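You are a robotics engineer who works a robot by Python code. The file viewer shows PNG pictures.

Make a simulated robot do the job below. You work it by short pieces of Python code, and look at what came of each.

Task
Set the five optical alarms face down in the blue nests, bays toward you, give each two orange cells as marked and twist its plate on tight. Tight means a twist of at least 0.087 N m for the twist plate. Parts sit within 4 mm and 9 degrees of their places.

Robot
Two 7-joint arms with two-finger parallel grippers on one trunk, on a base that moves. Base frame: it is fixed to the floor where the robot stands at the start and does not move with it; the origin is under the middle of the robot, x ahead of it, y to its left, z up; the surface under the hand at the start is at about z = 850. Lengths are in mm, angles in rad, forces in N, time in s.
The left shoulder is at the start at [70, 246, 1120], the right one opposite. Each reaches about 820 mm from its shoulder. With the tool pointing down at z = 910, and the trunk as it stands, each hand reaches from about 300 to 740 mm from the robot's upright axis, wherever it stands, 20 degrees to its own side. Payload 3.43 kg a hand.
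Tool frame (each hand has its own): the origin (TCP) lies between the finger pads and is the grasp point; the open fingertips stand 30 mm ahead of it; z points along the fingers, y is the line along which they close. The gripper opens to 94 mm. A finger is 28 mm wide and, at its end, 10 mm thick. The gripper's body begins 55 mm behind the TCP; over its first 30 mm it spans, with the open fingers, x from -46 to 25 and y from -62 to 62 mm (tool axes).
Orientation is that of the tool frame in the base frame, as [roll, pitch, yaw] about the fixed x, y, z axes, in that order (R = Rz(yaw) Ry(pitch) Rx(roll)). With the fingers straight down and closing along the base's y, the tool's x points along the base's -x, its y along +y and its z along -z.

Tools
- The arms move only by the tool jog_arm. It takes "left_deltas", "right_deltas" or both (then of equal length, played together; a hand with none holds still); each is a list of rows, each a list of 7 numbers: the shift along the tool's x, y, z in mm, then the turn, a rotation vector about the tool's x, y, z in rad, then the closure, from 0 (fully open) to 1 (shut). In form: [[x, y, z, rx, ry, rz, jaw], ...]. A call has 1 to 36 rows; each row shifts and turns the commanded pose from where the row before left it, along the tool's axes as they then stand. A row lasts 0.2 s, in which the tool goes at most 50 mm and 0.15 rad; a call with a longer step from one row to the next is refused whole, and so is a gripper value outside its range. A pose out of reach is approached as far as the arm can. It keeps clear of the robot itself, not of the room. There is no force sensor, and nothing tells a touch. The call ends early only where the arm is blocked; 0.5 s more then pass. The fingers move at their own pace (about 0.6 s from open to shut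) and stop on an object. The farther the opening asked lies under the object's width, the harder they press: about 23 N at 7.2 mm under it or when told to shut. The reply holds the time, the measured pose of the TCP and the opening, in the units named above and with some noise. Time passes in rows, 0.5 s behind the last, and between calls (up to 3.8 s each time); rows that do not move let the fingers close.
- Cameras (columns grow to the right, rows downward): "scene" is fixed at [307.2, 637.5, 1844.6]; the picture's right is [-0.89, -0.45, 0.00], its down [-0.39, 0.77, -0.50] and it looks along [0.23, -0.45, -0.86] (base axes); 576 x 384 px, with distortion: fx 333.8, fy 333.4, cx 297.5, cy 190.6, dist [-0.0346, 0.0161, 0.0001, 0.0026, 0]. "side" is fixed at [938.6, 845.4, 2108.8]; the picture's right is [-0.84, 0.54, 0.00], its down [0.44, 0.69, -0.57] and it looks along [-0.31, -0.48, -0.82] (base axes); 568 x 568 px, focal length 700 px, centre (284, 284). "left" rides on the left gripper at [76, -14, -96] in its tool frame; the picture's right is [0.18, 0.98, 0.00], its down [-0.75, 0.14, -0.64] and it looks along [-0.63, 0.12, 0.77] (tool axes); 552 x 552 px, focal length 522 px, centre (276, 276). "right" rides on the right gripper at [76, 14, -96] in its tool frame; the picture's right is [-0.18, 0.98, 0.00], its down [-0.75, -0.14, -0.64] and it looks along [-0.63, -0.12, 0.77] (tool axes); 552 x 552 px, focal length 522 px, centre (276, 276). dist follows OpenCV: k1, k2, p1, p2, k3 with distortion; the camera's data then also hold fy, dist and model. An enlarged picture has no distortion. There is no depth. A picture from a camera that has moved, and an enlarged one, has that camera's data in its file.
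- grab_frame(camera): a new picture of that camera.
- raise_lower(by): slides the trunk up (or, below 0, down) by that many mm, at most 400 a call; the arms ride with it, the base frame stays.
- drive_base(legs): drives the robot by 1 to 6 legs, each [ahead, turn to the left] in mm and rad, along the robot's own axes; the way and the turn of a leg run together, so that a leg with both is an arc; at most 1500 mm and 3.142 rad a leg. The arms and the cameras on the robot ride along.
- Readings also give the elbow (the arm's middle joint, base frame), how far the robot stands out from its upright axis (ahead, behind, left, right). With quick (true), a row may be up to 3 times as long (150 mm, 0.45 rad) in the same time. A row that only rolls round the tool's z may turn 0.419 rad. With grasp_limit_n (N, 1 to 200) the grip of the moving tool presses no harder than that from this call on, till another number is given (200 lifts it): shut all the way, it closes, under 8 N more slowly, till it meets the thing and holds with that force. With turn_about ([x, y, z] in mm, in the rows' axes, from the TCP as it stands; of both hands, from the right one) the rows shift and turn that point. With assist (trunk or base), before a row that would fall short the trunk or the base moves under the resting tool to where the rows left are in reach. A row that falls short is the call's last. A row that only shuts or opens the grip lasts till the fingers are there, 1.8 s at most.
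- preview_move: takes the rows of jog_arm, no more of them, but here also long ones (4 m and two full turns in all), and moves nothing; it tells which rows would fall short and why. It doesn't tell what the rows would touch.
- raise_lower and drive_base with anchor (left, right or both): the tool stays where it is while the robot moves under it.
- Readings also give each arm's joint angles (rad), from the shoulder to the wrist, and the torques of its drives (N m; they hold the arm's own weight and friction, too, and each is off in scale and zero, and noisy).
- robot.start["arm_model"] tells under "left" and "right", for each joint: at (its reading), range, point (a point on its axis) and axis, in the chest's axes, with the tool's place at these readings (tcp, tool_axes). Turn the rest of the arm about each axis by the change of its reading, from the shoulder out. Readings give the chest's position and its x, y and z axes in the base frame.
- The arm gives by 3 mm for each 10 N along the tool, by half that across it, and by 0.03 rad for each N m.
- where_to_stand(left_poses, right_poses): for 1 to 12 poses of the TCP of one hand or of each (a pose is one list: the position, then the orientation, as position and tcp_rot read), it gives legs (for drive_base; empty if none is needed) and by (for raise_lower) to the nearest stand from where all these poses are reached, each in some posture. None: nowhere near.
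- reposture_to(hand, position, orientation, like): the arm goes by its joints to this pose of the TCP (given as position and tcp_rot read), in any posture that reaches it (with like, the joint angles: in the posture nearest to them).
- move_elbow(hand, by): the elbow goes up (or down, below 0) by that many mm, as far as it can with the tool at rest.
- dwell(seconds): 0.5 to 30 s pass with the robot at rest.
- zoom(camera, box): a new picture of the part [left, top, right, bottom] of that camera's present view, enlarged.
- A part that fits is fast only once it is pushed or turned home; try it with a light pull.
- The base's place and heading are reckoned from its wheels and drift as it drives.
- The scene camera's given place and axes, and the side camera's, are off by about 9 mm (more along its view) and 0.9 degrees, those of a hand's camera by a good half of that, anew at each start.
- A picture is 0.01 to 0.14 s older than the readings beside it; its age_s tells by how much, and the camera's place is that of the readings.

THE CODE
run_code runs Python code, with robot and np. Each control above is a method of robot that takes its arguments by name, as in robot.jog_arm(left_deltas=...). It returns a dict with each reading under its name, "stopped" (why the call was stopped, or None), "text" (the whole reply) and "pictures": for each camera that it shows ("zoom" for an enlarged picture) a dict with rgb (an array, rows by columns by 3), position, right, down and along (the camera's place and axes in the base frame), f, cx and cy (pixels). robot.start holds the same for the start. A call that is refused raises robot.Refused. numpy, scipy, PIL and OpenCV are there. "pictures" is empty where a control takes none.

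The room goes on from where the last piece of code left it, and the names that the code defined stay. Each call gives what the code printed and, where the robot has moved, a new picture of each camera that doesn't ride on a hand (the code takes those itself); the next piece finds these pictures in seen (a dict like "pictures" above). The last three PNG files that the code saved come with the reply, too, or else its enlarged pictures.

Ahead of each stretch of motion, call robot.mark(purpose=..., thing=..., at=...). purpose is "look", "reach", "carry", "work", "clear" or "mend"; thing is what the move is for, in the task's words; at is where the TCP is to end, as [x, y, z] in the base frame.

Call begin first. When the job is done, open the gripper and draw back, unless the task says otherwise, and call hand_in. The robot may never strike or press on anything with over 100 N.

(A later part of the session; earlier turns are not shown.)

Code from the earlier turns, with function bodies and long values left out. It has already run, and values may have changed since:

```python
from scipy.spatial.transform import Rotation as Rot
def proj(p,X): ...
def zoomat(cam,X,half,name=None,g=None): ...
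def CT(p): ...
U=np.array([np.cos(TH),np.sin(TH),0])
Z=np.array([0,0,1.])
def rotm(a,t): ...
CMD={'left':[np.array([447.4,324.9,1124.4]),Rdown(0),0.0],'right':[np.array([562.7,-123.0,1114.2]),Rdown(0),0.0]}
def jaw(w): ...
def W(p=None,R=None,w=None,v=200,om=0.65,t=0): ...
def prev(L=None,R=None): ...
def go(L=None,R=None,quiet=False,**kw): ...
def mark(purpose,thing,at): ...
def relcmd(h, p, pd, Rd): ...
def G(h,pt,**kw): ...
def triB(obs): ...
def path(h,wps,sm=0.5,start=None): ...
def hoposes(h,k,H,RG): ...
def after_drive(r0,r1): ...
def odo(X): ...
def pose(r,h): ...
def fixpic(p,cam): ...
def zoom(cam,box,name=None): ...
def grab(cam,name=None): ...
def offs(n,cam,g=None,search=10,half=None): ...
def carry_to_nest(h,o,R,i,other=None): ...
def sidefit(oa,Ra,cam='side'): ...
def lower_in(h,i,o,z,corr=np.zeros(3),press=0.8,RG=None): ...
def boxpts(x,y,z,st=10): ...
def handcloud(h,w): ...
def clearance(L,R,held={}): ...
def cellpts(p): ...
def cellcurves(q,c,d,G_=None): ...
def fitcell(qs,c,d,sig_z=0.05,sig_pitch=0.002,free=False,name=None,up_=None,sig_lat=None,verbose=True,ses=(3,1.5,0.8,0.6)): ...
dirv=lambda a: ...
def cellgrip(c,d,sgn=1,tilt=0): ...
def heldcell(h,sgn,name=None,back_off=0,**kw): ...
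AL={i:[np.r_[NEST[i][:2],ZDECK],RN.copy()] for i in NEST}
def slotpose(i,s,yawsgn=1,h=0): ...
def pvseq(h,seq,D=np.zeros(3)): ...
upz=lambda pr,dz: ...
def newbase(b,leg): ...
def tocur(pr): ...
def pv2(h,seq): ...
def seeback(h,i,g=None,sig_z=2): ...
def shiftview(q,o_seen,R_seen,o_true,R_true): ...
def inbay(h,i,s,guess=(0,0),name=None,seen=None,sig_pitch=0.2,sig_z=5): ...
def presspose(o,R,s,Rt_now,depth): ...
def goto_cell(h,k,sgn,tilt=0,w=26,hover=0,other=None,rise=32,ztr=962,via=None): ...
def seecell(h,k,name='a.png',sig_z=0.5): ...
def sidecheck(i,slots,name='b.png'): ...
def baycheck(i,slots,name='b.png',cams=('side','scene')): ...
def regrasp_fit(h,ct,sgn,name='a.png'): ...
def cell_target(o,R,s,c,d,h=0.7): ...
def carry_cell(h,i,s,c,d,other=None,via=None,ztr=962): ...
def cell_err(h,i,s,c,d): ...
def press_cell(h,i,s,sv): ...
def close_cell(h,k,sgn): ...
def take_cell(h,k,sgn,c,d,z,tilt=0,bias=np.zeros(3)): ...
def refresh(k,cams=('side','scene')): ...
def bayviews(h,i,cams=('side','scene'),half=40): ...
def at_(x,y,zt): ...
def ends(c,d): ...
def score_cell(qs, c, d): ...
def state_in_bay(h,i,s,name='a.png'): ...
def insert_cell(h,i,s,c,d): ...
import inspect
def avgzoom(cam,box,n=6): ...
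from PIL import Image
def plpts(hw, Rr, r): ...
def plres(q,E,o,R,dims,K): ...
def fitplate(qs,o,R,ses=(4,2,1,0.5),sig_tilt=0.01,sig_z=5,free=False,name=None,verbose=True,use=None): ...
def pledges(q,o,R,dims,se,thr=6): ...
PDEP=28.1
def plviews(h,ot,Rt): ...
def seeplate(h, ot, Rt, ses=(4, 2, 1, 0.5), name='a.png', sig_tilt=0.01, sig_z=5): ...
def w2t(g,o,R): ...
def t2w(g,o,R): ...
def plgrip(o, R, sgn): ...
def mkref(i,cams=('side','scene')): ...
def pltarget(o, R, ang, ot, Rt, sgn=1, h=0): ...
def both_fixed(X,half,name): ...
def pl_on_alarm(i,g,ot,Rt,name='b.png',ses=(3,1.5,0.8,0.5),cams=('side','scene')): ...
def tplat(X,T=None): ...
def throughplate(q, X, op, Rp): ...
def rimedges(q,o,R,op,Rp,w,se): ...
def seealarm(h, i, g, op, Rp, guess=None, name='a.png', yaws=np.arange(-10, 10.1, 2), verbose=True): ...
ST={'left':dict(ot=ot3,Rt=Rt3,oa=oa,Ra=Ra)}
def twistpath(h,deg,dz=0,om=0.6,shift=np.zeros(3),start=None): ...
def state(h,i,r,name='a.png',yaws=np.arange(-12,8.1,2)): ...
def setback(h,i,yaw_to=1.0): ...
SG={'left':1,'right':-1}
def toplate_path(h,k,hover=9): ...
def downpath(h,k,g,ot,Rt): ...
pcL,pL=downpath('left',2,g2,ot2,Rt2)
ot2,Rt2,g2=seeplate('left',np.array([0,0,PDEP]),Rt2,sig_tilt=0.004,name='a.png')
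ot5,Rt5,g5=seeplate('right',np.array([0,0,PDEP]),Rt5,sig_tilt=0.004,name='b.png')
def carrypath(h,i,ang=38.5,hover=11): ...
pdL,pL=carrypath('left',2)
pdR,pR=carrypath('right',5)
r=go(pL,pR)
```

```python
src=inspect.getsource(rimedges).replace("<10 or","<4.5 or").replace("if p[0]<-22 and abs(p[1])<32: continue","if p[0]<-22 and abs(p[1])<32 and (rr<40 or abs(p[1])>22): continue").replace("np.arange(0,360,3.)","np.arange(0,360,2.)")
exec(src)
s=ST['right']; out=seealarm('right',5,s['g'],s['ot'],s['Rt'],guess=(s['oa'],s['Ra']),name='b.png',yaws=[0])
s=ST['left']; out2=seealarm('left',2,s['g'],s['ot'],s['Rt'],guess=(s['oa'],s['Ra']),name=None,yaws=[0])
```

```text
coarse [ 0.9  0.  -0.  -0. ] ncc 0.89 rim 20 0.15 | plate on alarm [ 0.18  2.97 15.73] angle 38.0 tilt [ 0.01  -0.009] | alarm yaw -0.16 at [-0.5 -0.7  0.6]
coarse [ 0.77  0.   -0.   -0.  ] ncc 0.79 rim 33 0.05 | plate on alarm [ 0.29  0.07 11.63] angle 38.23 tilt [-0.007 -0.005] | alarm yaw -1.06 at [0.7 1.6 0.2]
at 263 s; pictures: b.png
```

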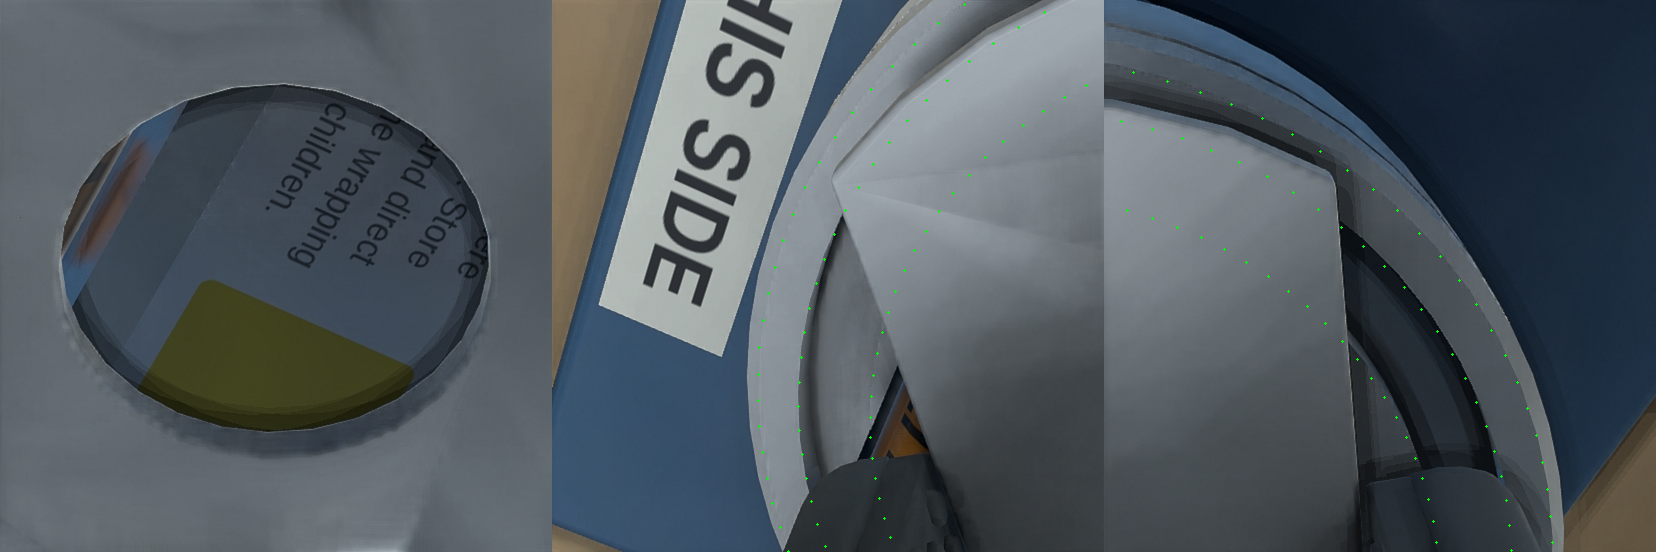

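```python
src=inspect.getsource(seealarm).replace("x=least_squares(ff,x,x_scale","x=least_squares(ff,x+[.03,.03,.1,0,0,0],x_scale")
exec(src)
for h,i in(('right',5),('left',2)):
    s=ST[h]; oa,Ra,rel,ang,ay=seealarm(h,i,s['g'],s['ot'],s['Rt'],guess=(s['oa'],s['Ra']),name='b.png' if h=='right' else None,yaws=[0]); s.update(oa=oa,Ra=Ra,rel=rel,ang=ang,ay=ay)
    ow,Rw=t2w(s['g'],s['ot'],s['Rt']); print(' by kinematics',np.round((ow-AL[i][0])@AL[i][1],2))
```

```text
coarse [ 0.9  0.  -0.  -0. ] ncc 0.89 rim 20 0.15 | plate on alarm [ 0.18  2.92 15.57] angle 38.02 tilt [ 0.008 -0.007] | alarm yaw -0.18 at [-0.6 -0.6  0.8]
 by kinematics [-0.36  2.   16.34]
coarse [ 0.76  0.   -0.   -0.  ] ncc 0.79 rim 33 0.05 | plate on alarm [ 0.29  0.08 11.63] angle 38.25 tilt [-0.006 -0.004] | alarm yaw -1.07 at [0.7 1.6 0.2]
 by kinematics [ 0.19  1.71 11.79]
at 263 s; pictures: b.png
```

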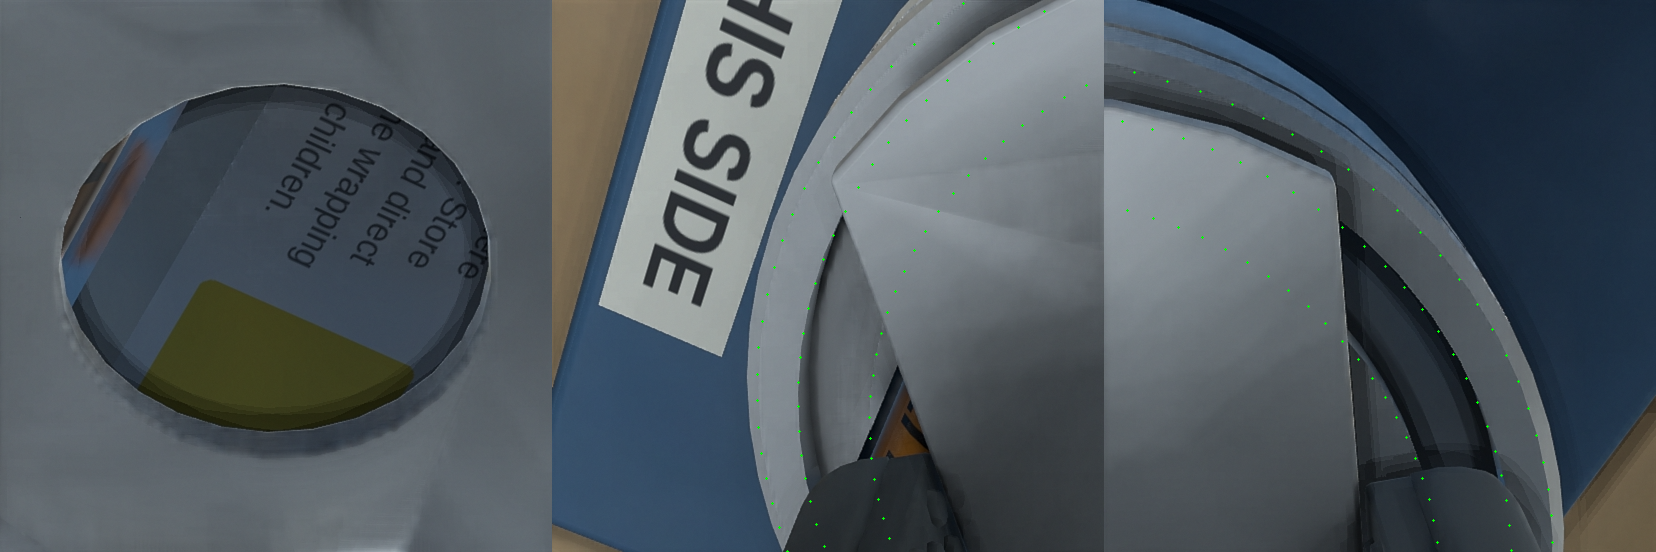

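```python
def seatpath(h,ang=38.8,z=1.0):
    s=ST[h]; p0,R0,j=CMD[h]; Rgoal=s['Ra']@rotm(Z,np.radians(ang))   # plate goal in the present tool frame
    rv=Rot.from_matrix(Rgoal@s['Rt'].T).as_rotvec()*[.6,.6,1]; Q=Rot.from_rotvec(rv).as_matrix()
    pc=p0+R0@(s['oa']+s['Ra'][:,2]*z-Q@s['ot']); Rc=R0@Q
    return pc,path(h,[W(np.r_[pc[:2],pc[2]+6.5],Rc,v=30),W(pc,v=18)],sm=0.3)
pcL,pL=seatpath('left'); pcR,pR=seatpath('right')
mark('carry','twist plate',pcL); r=go(pL,pR)
print(r['left_joint torques'],r['right_joint torques'])
state('left',2,r,name='a.png',yaws=np.arange(-4,4.1,2)); state('right',5,r,name='b.png',yaws=np.arange(-4,4.1,2));
```

```text
left [493.7 283.3 927.7] err [-1.7  0.1 -0.1] [0.    0.003 0.002] w 57.1 q [ 2.8  -0.2  -0.31  2.32  0.7  -0.71  1.72]
right [449.6 -60.  928. ] err [-0.6  1.8  4.3] [ 0.004  0.002 -0.002] w 57.3 q [ 2.    0.44  1.2   2.11  1.4   1.45 -1.09]
t 264.1 chest [96.5, 4.8, 1118.8] stopped None
[8.63, 0.17, -1.7, -4.07, -0.08, -0.16, 0.11] [12.23, 2.28, 7.14, -2.34, -0.14, 0.05, 0.06]
plate in tool [ 0.75 -0.03 27.64] turn -0.0 n [ 0.001  0.007 -1.   ] in 62 / 70 res 0.029
coarse [ 0.69  0.   -2.1  -0.9 ] ncc 0.72 rim 46 0.07 | plate on alarm [0.07 0.11 2.81] angle 39.08 tilt [ 0.003 -0.002] | alarm yaw -1.3 at [-1.8 -0.3 -0.7]
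torque7 0.11 w 57.1
plate in tool [ 0.04  0.07 27.49] turn 0.07 n [-0.005  0.003 -1.   ] in 58 / 68 res 0.034
coarse [ 0.89  0.   -2.1  -1.2 ] ncc 0.88 rim 32 0.1 | plate on alarm [0.1  0.05 2.27] angle 39.41 tilt [0.005 0.001] | alarm yaw -0.52 at [-2.5  0.3  1.4]
torque7 0.06 w 57.3
at 264 s; pictures: scene, side, a.png, b.png
```

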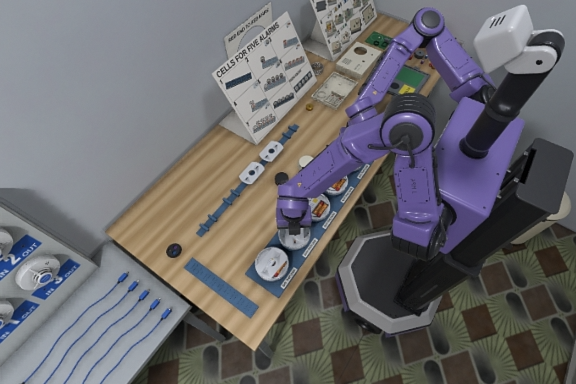

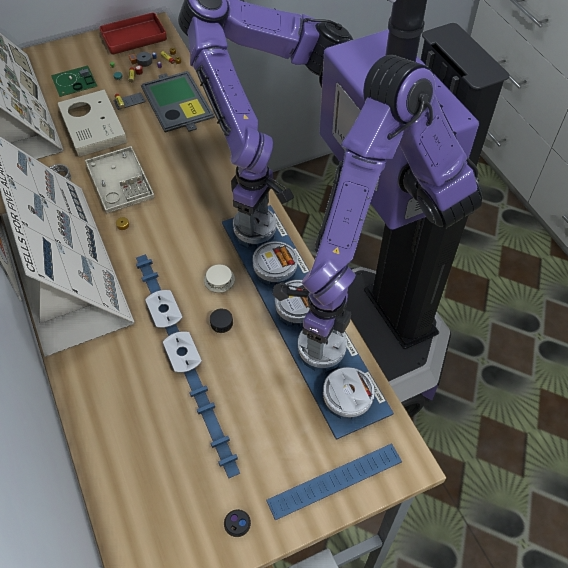

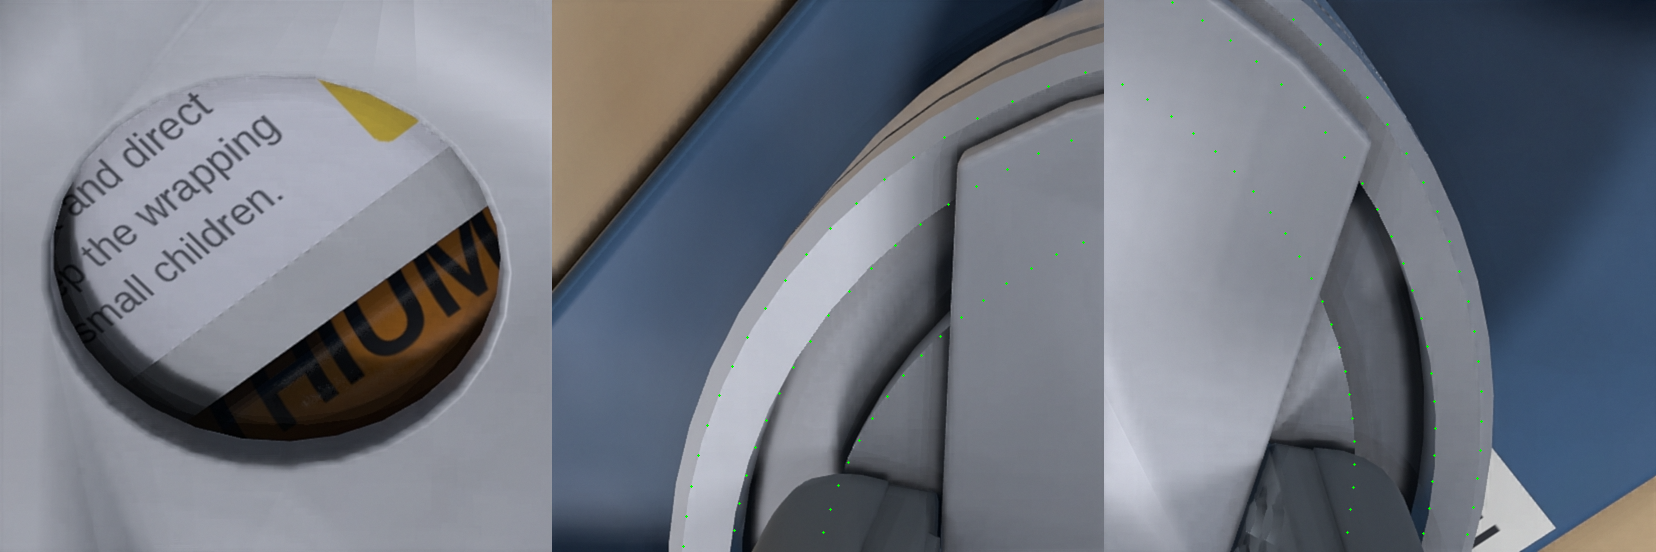

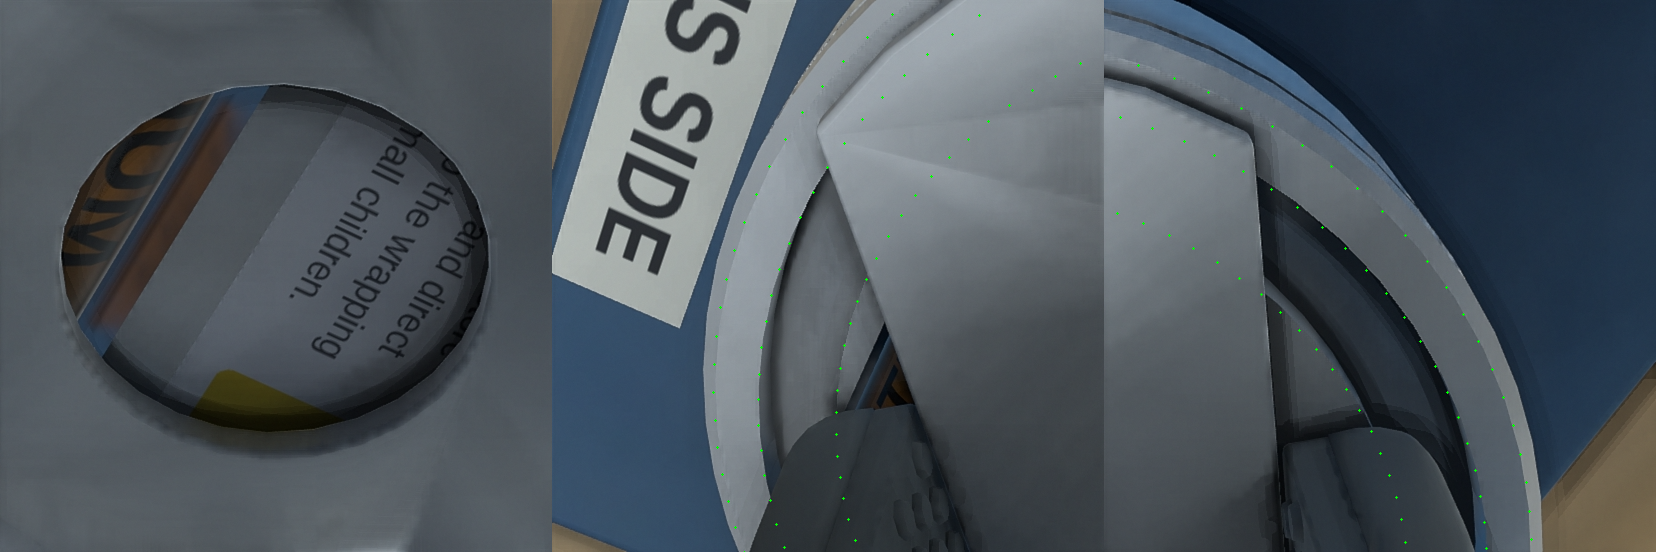

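```python
mark('work','twist plate',CMD['left'][0])
r=go(twistpath('left',27,dz=0.3),twistpath('right',27,dz=0.4))
print(r['left_joint torques'],r['right_joint torques'])
state('left',2,r,name='a.png'); state('right',5,r,name='b.png');
```

```text
left [493.7 283.3 927.6] err [-2.   0.1 -0.5] [-0.    -0.003  0.008] w 57.1 q [ 2.83 -0.11 -0.28  2.32  0.52 -0.66  1.37]
right [449.3 -61.2 927. ] err [-0.9  0.5  2.9] [ 0.012  0.    -0.001] w 57.3 q [ 1.98  0.46  1.21  2.12  1.39  1.47 -0.62]
t 265.5 chest [97.9, 3.8, 1118.8] stopped None
[8.19, 0.09, -1.07, -4.34, -0.34, -0.18, -0.01] [11.88, 3.19, 7.02, -2.39, -0.21, 0.58, 0.12]
plate in tool [ 0.91  0.   27.83] turn 0.04 n [ 0.001  0.003 -1.   ] in 55 / 77 res 0.052
coarse [ 0.69 -6.   -1.5  -0.  ] ncc 0.73 rim 33 0.05 | plate on alarm [-0.07  0.13  2.52] angle 17.31 tilt [ 0.003 -0.005] | alarm yaw -6.45 at [-0.9  0.3 -0.4]
torque7 -0.01 w 57.1
plate in tool [ 0.12  0.08 27.5 ] turn 0.07 n [-0.003  0.002 -1.   ] in 59 / 66 res 0.023
coarse [ 0.76 -8.   -0.9  -2.4 ] ncc 0.85 rim 33 0.05 | plate on alarm [ 0.02 -0.02  1.96] angle 18.37 tilt [ 0.002 -0.001] | alarm yaw -6.47 at [-1.2 -1.1  1.9]
torque7 0.12 w 57.3
at 265 s; pictures: scene, side, a.png, b.png
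```

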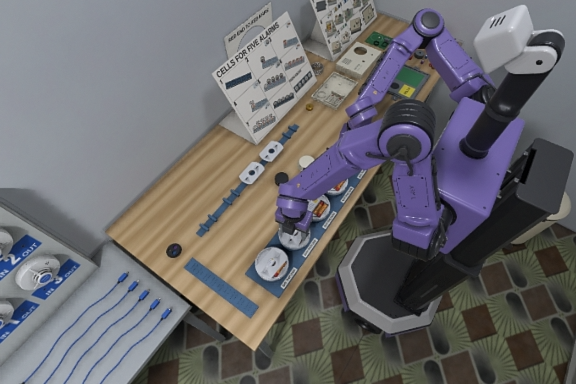

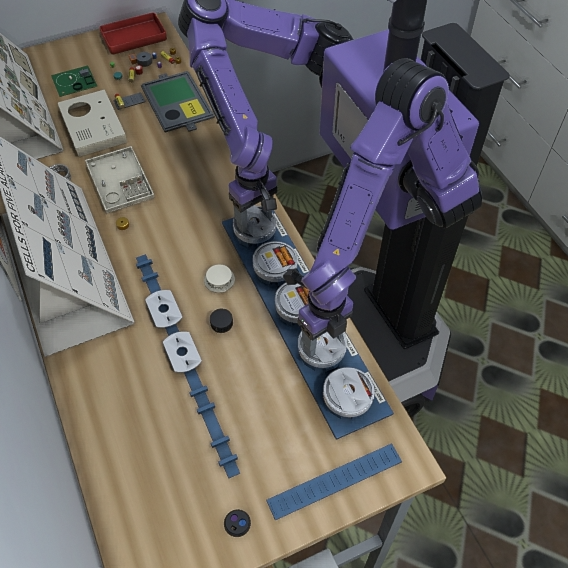

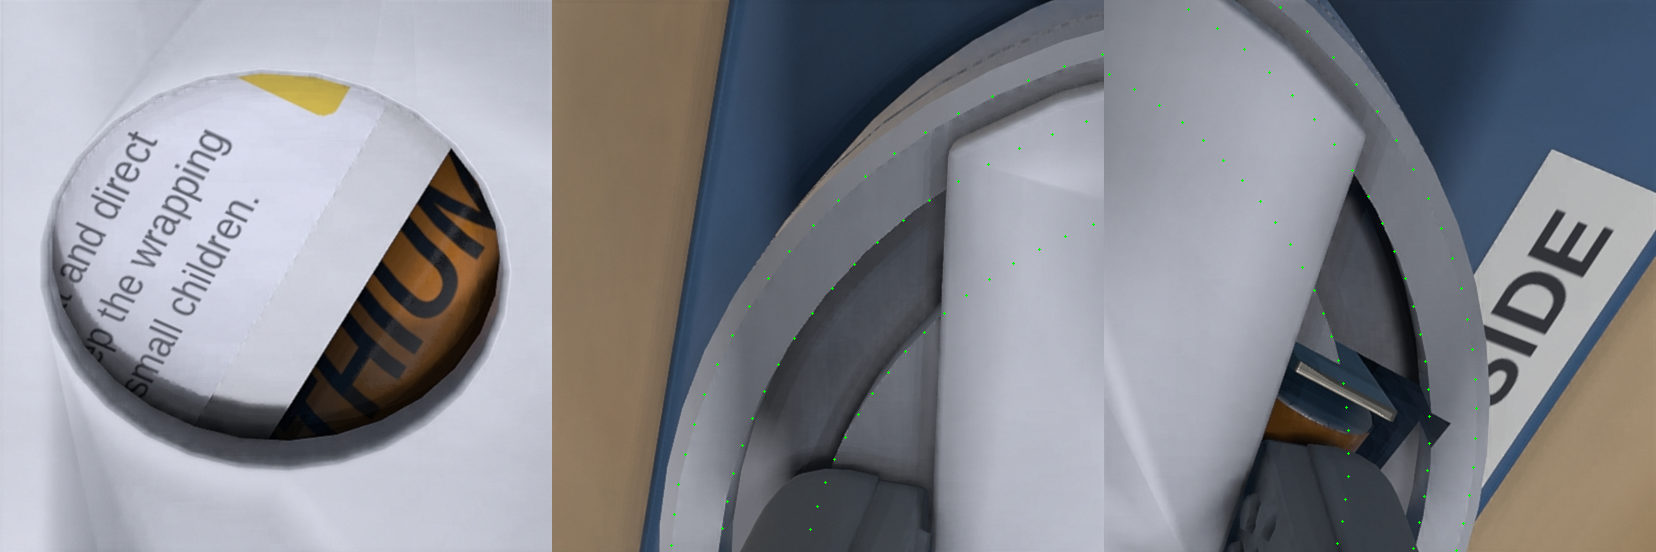

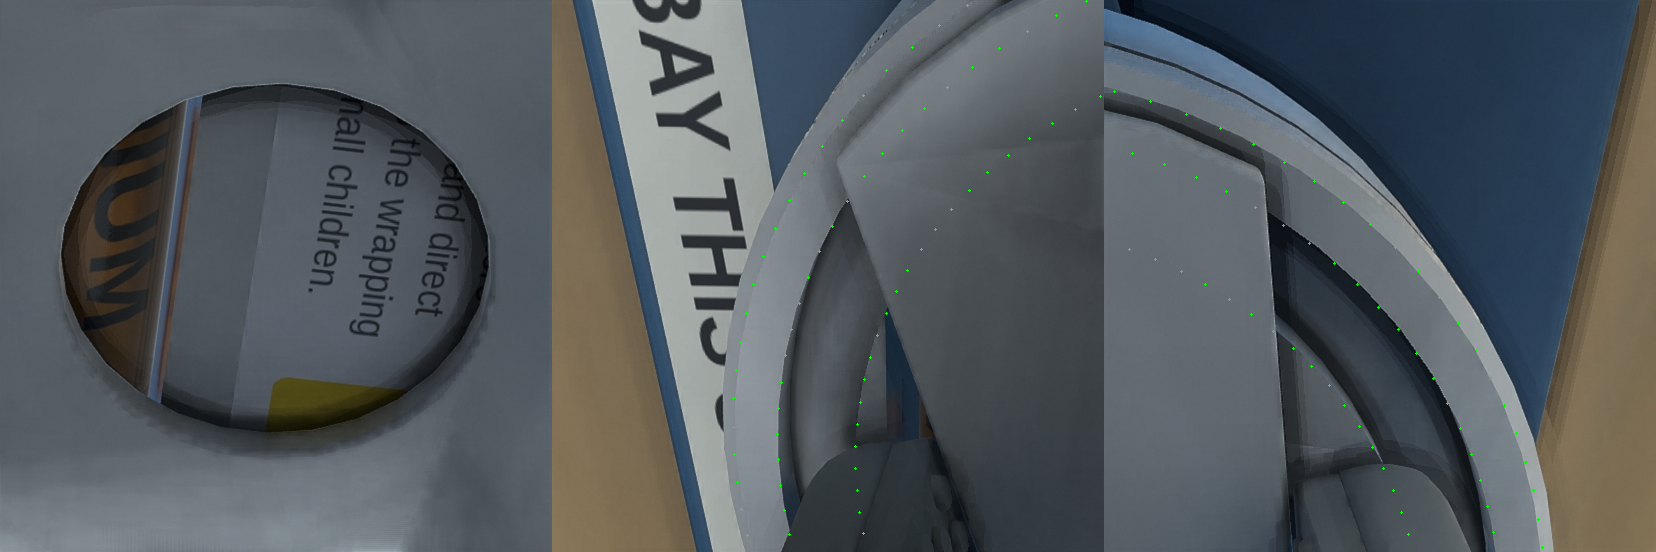

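```python
r=go(twistpath('left',12,dz=1.5),twistpath('right',12,dz=1.3))
print(r['left_joint torques'],r['right_joint torques'])
state('left',2,r,name='a.png'); state('right',5,r,name='b.png');
```

```text
left [493.9 283.4 927.7] err [-2.   0.2 -1.9] [ 0.    -0.003  0.003] w 57.1 q [ 2.84 -0.07 -0.26  2.33  0.44 -0.65  1.23]
right [449.4 -61.  926.9] err [-0.8  0.7  1.5] [0.012 0.001 0.004] w 57.3 q [ 1.97  0.46  1.22  2.12  1.38  1.48 -0.43]
t 266.3 chest [97.9, 4.2, 1118.7] stopped None
[8.99, -1.22, -0.81, -5.89, -0.18, -0.13, 0.01] [12.48, 2.2, 7.83, -2.66, 0.01, 0.21, 0.42]
plate in tool [ 0.83  0.09 28.12] turn 0.07 n [ 0.003  0.002 -1.   ] in 54 / 77 res 0.057
coarse [ 0.73 -6.   -0.9  -0.6 ] ncc 0.78 rim 31 0.05 | plate on alarm [-0.18  0.25  2.19] angle 5.05 tilt [ 0.    -0.005] | alarm yaw -6.28 at [-0.4 -0.7  0.3]
torque7 0.01 w 57.1
plate in tool [ 0.15  0.07 27.56] turn 0.1 n [-0.003  0.001 -1.   ] in 60 / 67 res 0.024
coarse [ 0.85 -6.   -0.6  -1.8 ] ncc 0.87 rim 29 0.05 | plate on alarm [-0.03 -0.03  1.86] angle 6.81 tilt [0.003 0.001] | alarm yaw -6.46 at [-0.8 -0.7  1.1]
torque7 0.42 w 57.3
at 266 s; pictures: scene, side, a.png, b.png
```

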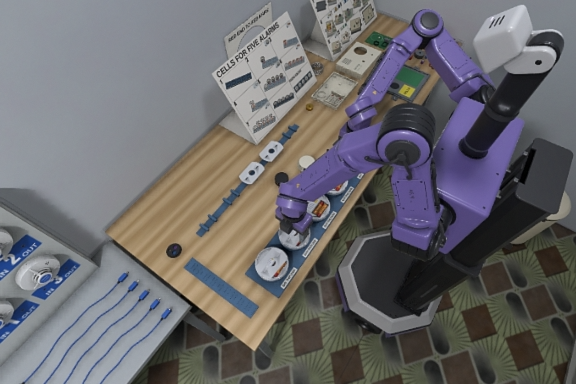

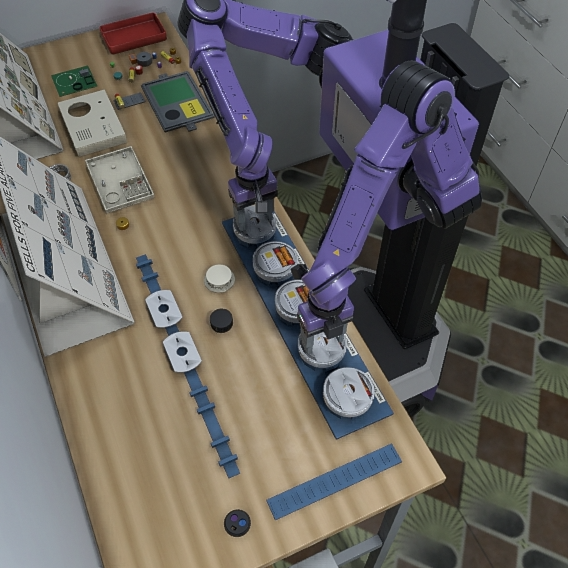

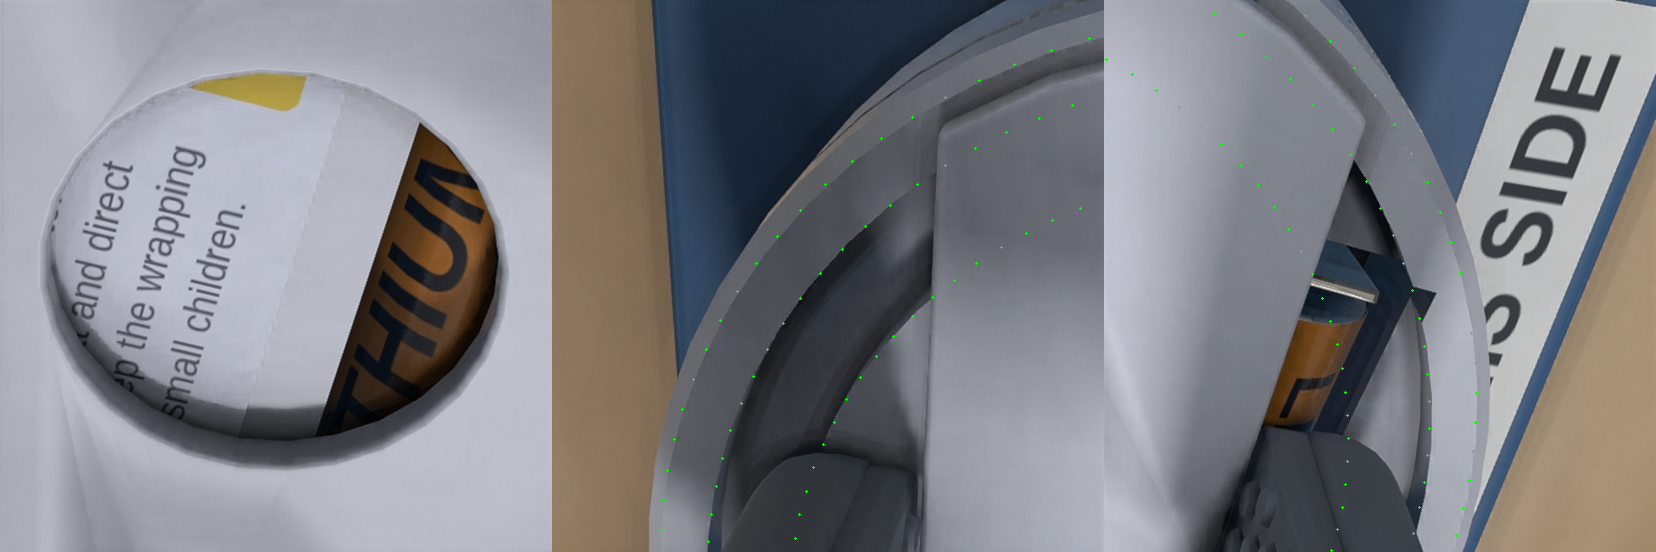

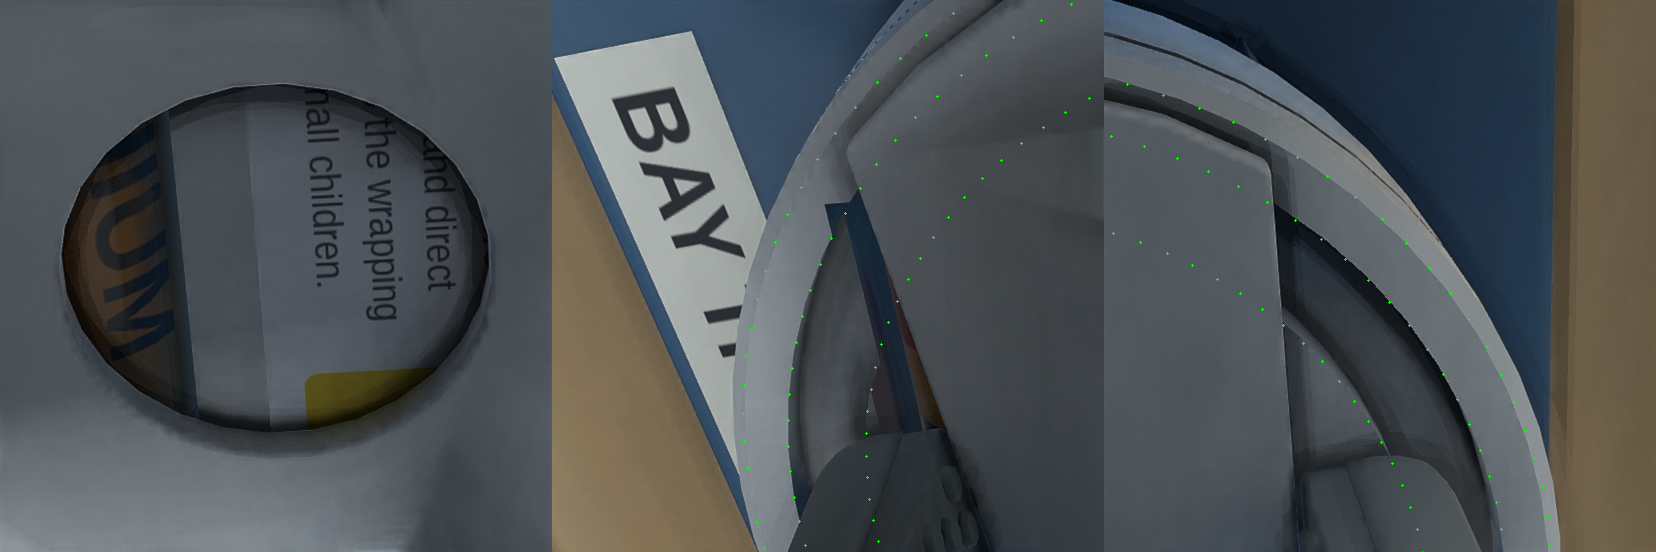

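```python
r=G('left',twistpath('left',9,dz=0.3,om=0.4))
print(r['left_joint torques'],r['right_joint torques'])
state('left',2,r,name=None)
s=ST['right']; g=grab('right'); q=CT(g); zs=[]
for sy in(-1,1):
    u=proj(q,[10,sy*32,30]); zs.append(zoom('right',[u[0]-45,u[1]-45,u[0]+45,u[1]+45])['rgb'])
g=grab('left'); q=CT(g)
zl=[]
for sy in(1,-1):
    u=proj(q,[10,sy*32,30]); zl.append(zoom('left',[u[0]-45,u[1]-45,u[0]+45,u[1]+45])['rgb'])
Image.fromarray((255*(np.vstack([np.hstack(zs),np.hstack(zl)])/255.)**0.65).astype(np.uint8)).save('a.png')
o5=AL[5][0]; o2=AL[2][0]
z1=zoomat('side',o5+U*30,26); z2=zoomat('side',o2+U*30,26)
Image.fromarray((255*(np.hstack([z1['rgb'],z2['rgb']])/255.)**0.65).astype(np.uint8)).save('b.png')
```

```text
left [494.1 283.3 928.2] err [-1.9  0.2 -1.7] [ 0.001 -0.001  0.008] w 57.1 q [ 2.85 -0.04 -0.25  2.33  0.38 -0.64  1.12]
t 267.1 chest [97.8, 4.1, 1118.8] stopped None
[9.98, -0.83, -0.48, -5.93, -0.41, -0.22, -0.18] [12.71, 2.32, 8.13, -2.88, -0.02, 0.21, 0.39]
plate in tool [9.700e-01 1.000e-02 2.796e+01] turn 0.04 n [ 0.001 -0.001 -1.   ] in 59 / 77 res 0.046
coarse [ 0.76 -4.   -0.9  -0.9 ] ncc 0.81 rim 33 0.05 | plate on alarm [-0.1   0.12  2.31] angle -3.53 tilt [ 0.002 -0.004] | alarm yaw -6.57 at [-0.8 -1.   0.7]
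torque7 -0.18 w 57.1
at 267 s; pictures: scene, side, a.png, b.png
```

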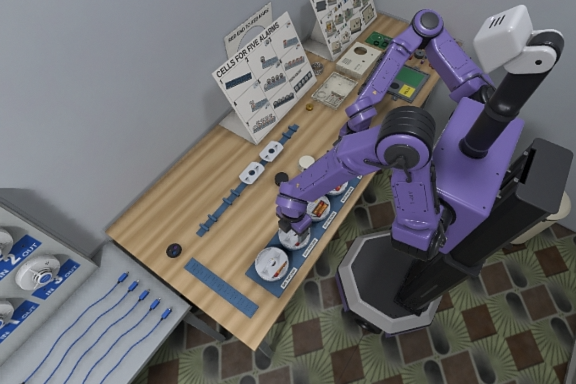

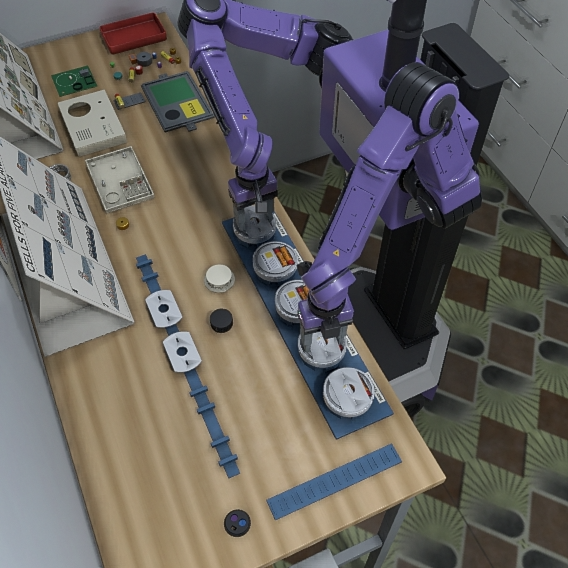

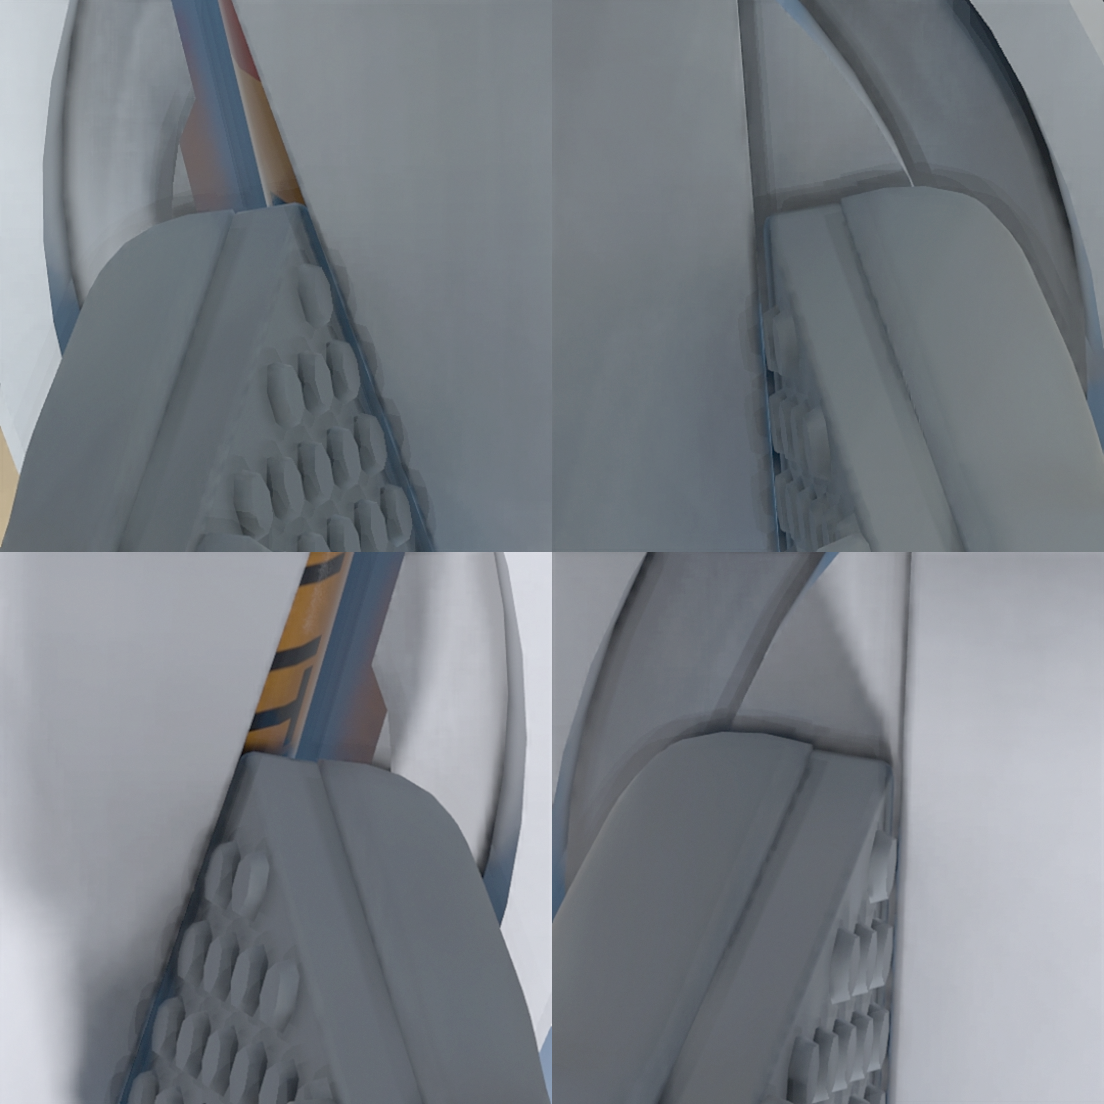

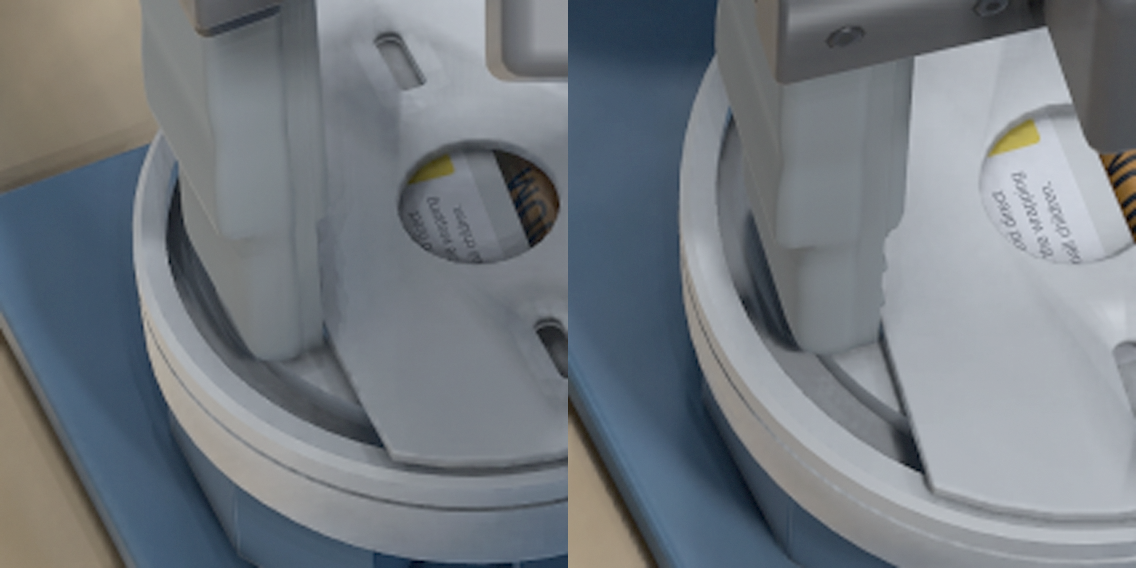

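```python
mark('work','twist plate',CMD['left'][0])
r=go([[CMD['left'][0],CMD['left'][1],jaw(62)]],[[CMD['right'][0],CMD['right'][1],jaw(62)]])
print(r['left_joint torques'],r['right_joint torques'])
for h,i in(('left',2),('right',5)):
    s=state(h,i,r,name='a.png' if h=='left' else 'b.png'); print('  deck in tool',np.round(s['oa'],2))
```

```text
left [493.7 282.4 929.7] err [-2.3 -0.7 -0.2] [ 0.001 -0.001  0.004] w 61.8 q [ 2.85 -0.04 -0.25  2.32  0.37 -0.65  1.12]
right [448.9 -61.3 926.8] err [-1.3  0.4  1.4] [0.008 0.003 0.   ] w 62.2 q [ 1.97  0.46  1.22  2.12  1.38  1.48 -0.42]
t 268.2 chest [97.7, 4.1, 1118.8] stopped None
[8.8, -0.86, -0.74, -5.47, -0.01, -0.12, 0.15] [12.74, 2.53, 8.23, -2.09, -0.09, 0.1, 0.05]
plate in tool [ 1.17  0.34 29.4 ] turn -0.55 n [ 0.002  0.002 -1.   ] in 59 / 77 res 0.039
coarse [ 0.77 -6.   -1.5  -0.6 ] ncc 0.82 rim 35 0.04 | plate on alarm [-0.13  0.14  2.27] angle -3.6 tilt [ 0.001 -0.004] | alarm yaw -6.15 at [-0.9 -0.4 -0.1]
torque7 0.15 w 61.8
  deck in tool [ 1.3   0.2  31.66]
plate in tool [ 0.7   0.44 27.7 ] turn -0.01 n [-0.001 -0.    -1.   ] in 75 / 77 res 0.021
coarse [ 0.88 -6.   -0.3  -1.8 ] ncc 0.87 rim 30 0.05 | plate on alarm [-0.05 -0.04  1.82] angle 6.45 tilt [0.002 0.003] | alarm yaw -6.42 at [-0.4 -0.9  1.1]
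torque7 0.05 w 62.2
  deck in tool [ 0.74  0.5  29.51]
at 268 s; pictures: scene, side, a.png, b.png
```

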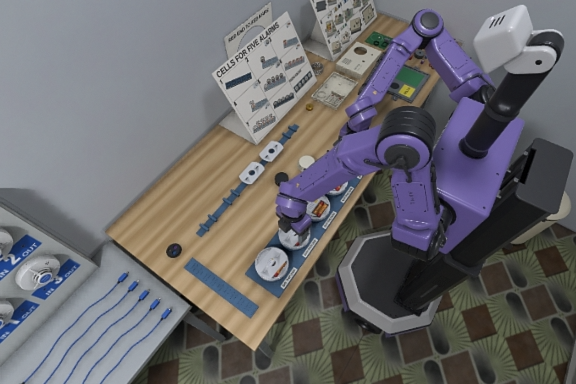

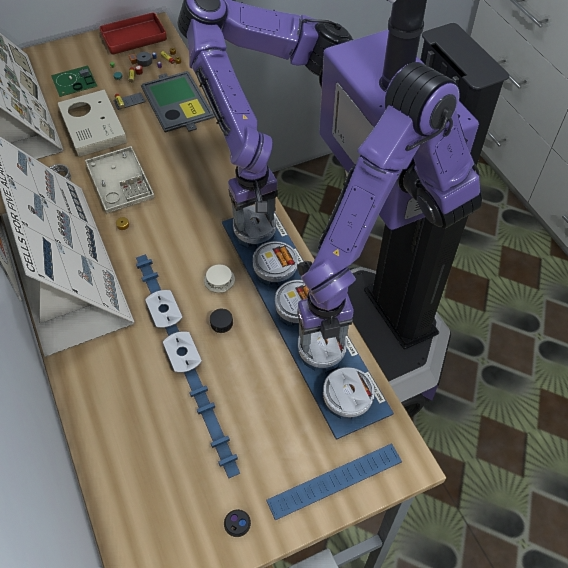

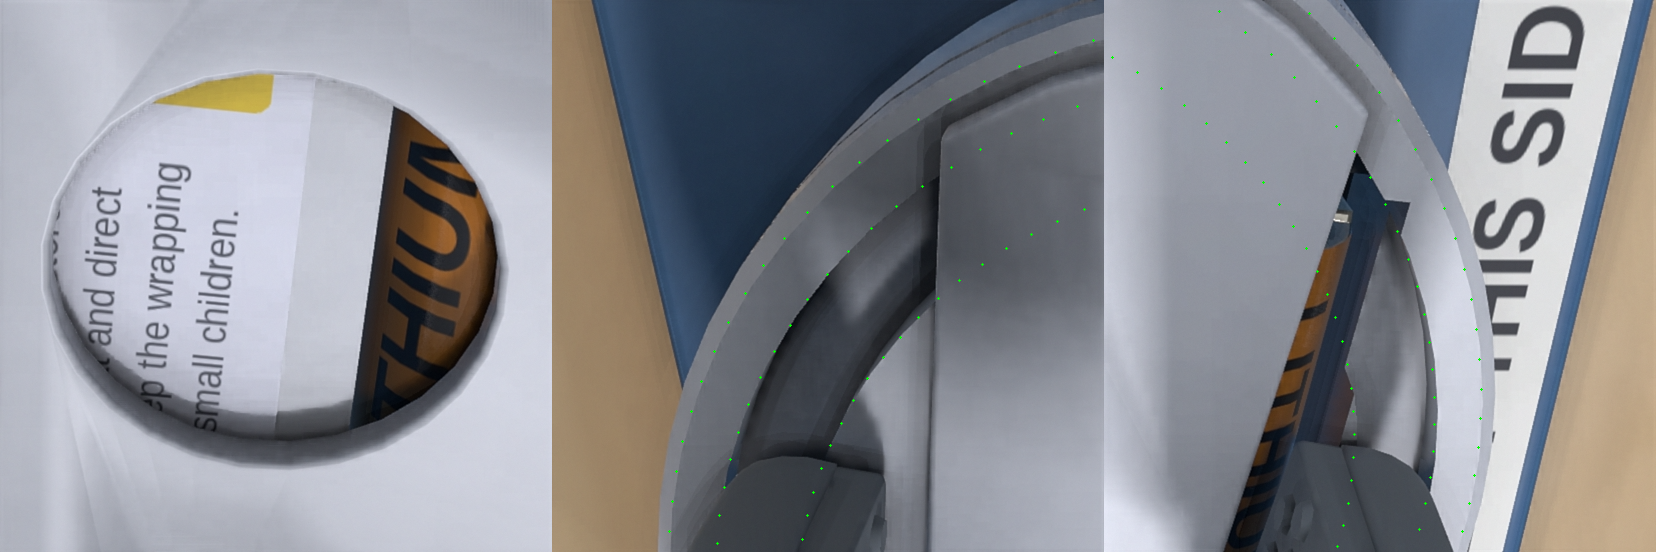

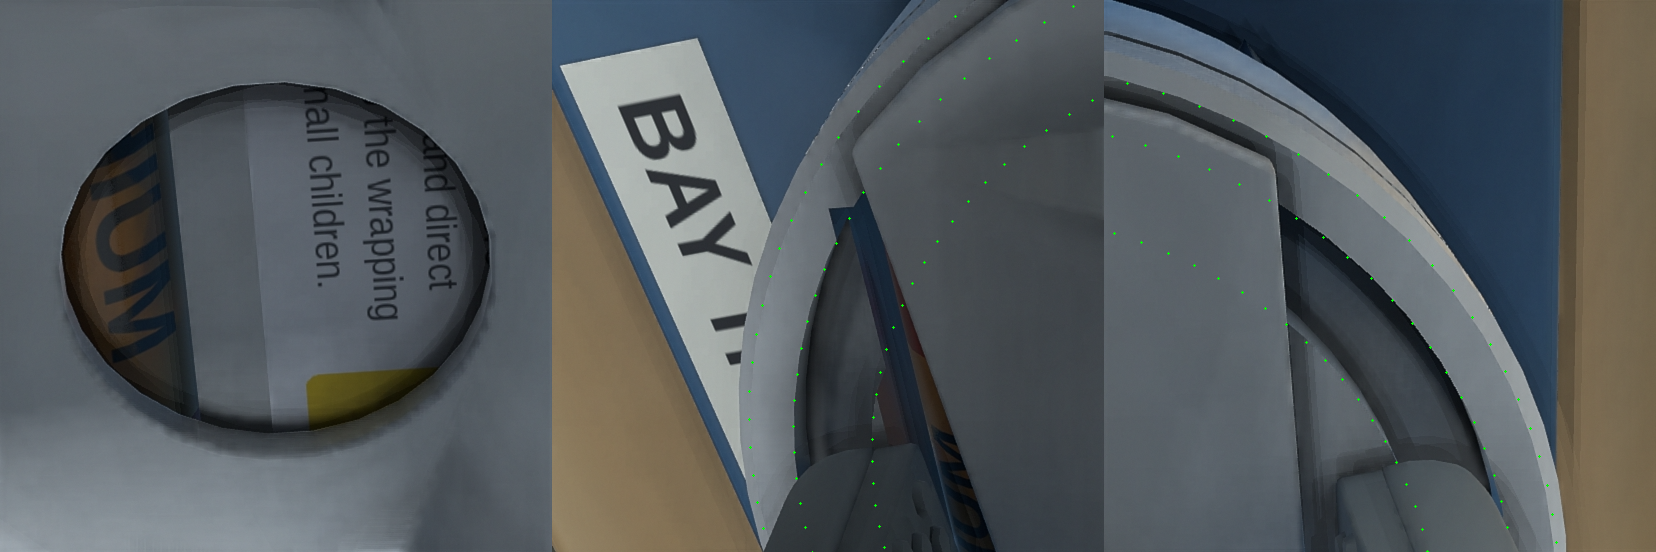

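```python
def nudge(h,d): p,R,j=CMD[h]; return [[p+d,R,j]]
def tweak(h,zgoal):
    s=ST[h]; R0=CMD[h][1]; return R0@np.array([0,s['ot'][1],s['oa'][2]-zgoal])
dL=tweak('left',30.8); dR=tweak('right',30.55); print(dL,dR)
r=go(nudge('left',dL),nudge('right',dR))
for h,i in(('left',2),('right',5)):
    s=state(h,i,r,name=None,yaws=[-8,-6,-4]); print('  deck in tool',np.round(s['oa'],2))
```

```text
[-0.32948864  0.1057207  -0.8600214 ] [ 0.43812329 -0.04906066  1.03700927]
left [494.3 282.6 928.3] err [-1.4 -0.6 -0.8] [ 0.001 -0.001  0.004] w 61.8 q [ 2.85 -0.04 -0.25  2.32  0.37 -0.64  1.12]
right [449.8 -60.7 930. ] err [-0.9  1.   3.6] [0.008 0.003 0.   ] w 62.2 q [ 1.98  0.46  1.22  2.11  1.38  1.49 -0.42]
t 268.7 chest [97.8, 4.2, 1118.8] stopped None
plate in tool [ 1.25  0.54 28.25] turn -0.56 n [ 0.001  0.003 -1.   ] in 65 / 78 res 0.028
coarse [ 0.75 -4.   -0.6  -1.5 ] ncc 0.82 rim 35 0.05 | plate on alarm [-0.15  0.22  2.2 ] angle -3.61 tilt [-0.002 -0.003] | alarm yaw -6.07 at [-0.4 -0.9 -0.4]
torque7 0.13 w 61.8
  deck in tool [ 1.46  0.37 30.45]
plate in tool [ 0.13 -0.57 29.43] turn -0.03 n [-0.001 -0.    -1.   ] in 79 / 79 res 0.02
coarse [ 0.86 -6.   -0.6  -0.9 ] ncc 0.87 rim 30 0.05 | plate on alarm [-0.05 -0.01  1.84] angle 6.44 tilt [0.002 0.003] | alarm yaw -6.22 at [-0.4  0.   1.2]
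torque7 -0.01 w 62.2
  deck in tool [ 0.14 -0.52 31.27]
at 269 s; pictures: scene, side, 1435_zoom.png, 1436_zoom.png, 1437_zoom.png
```

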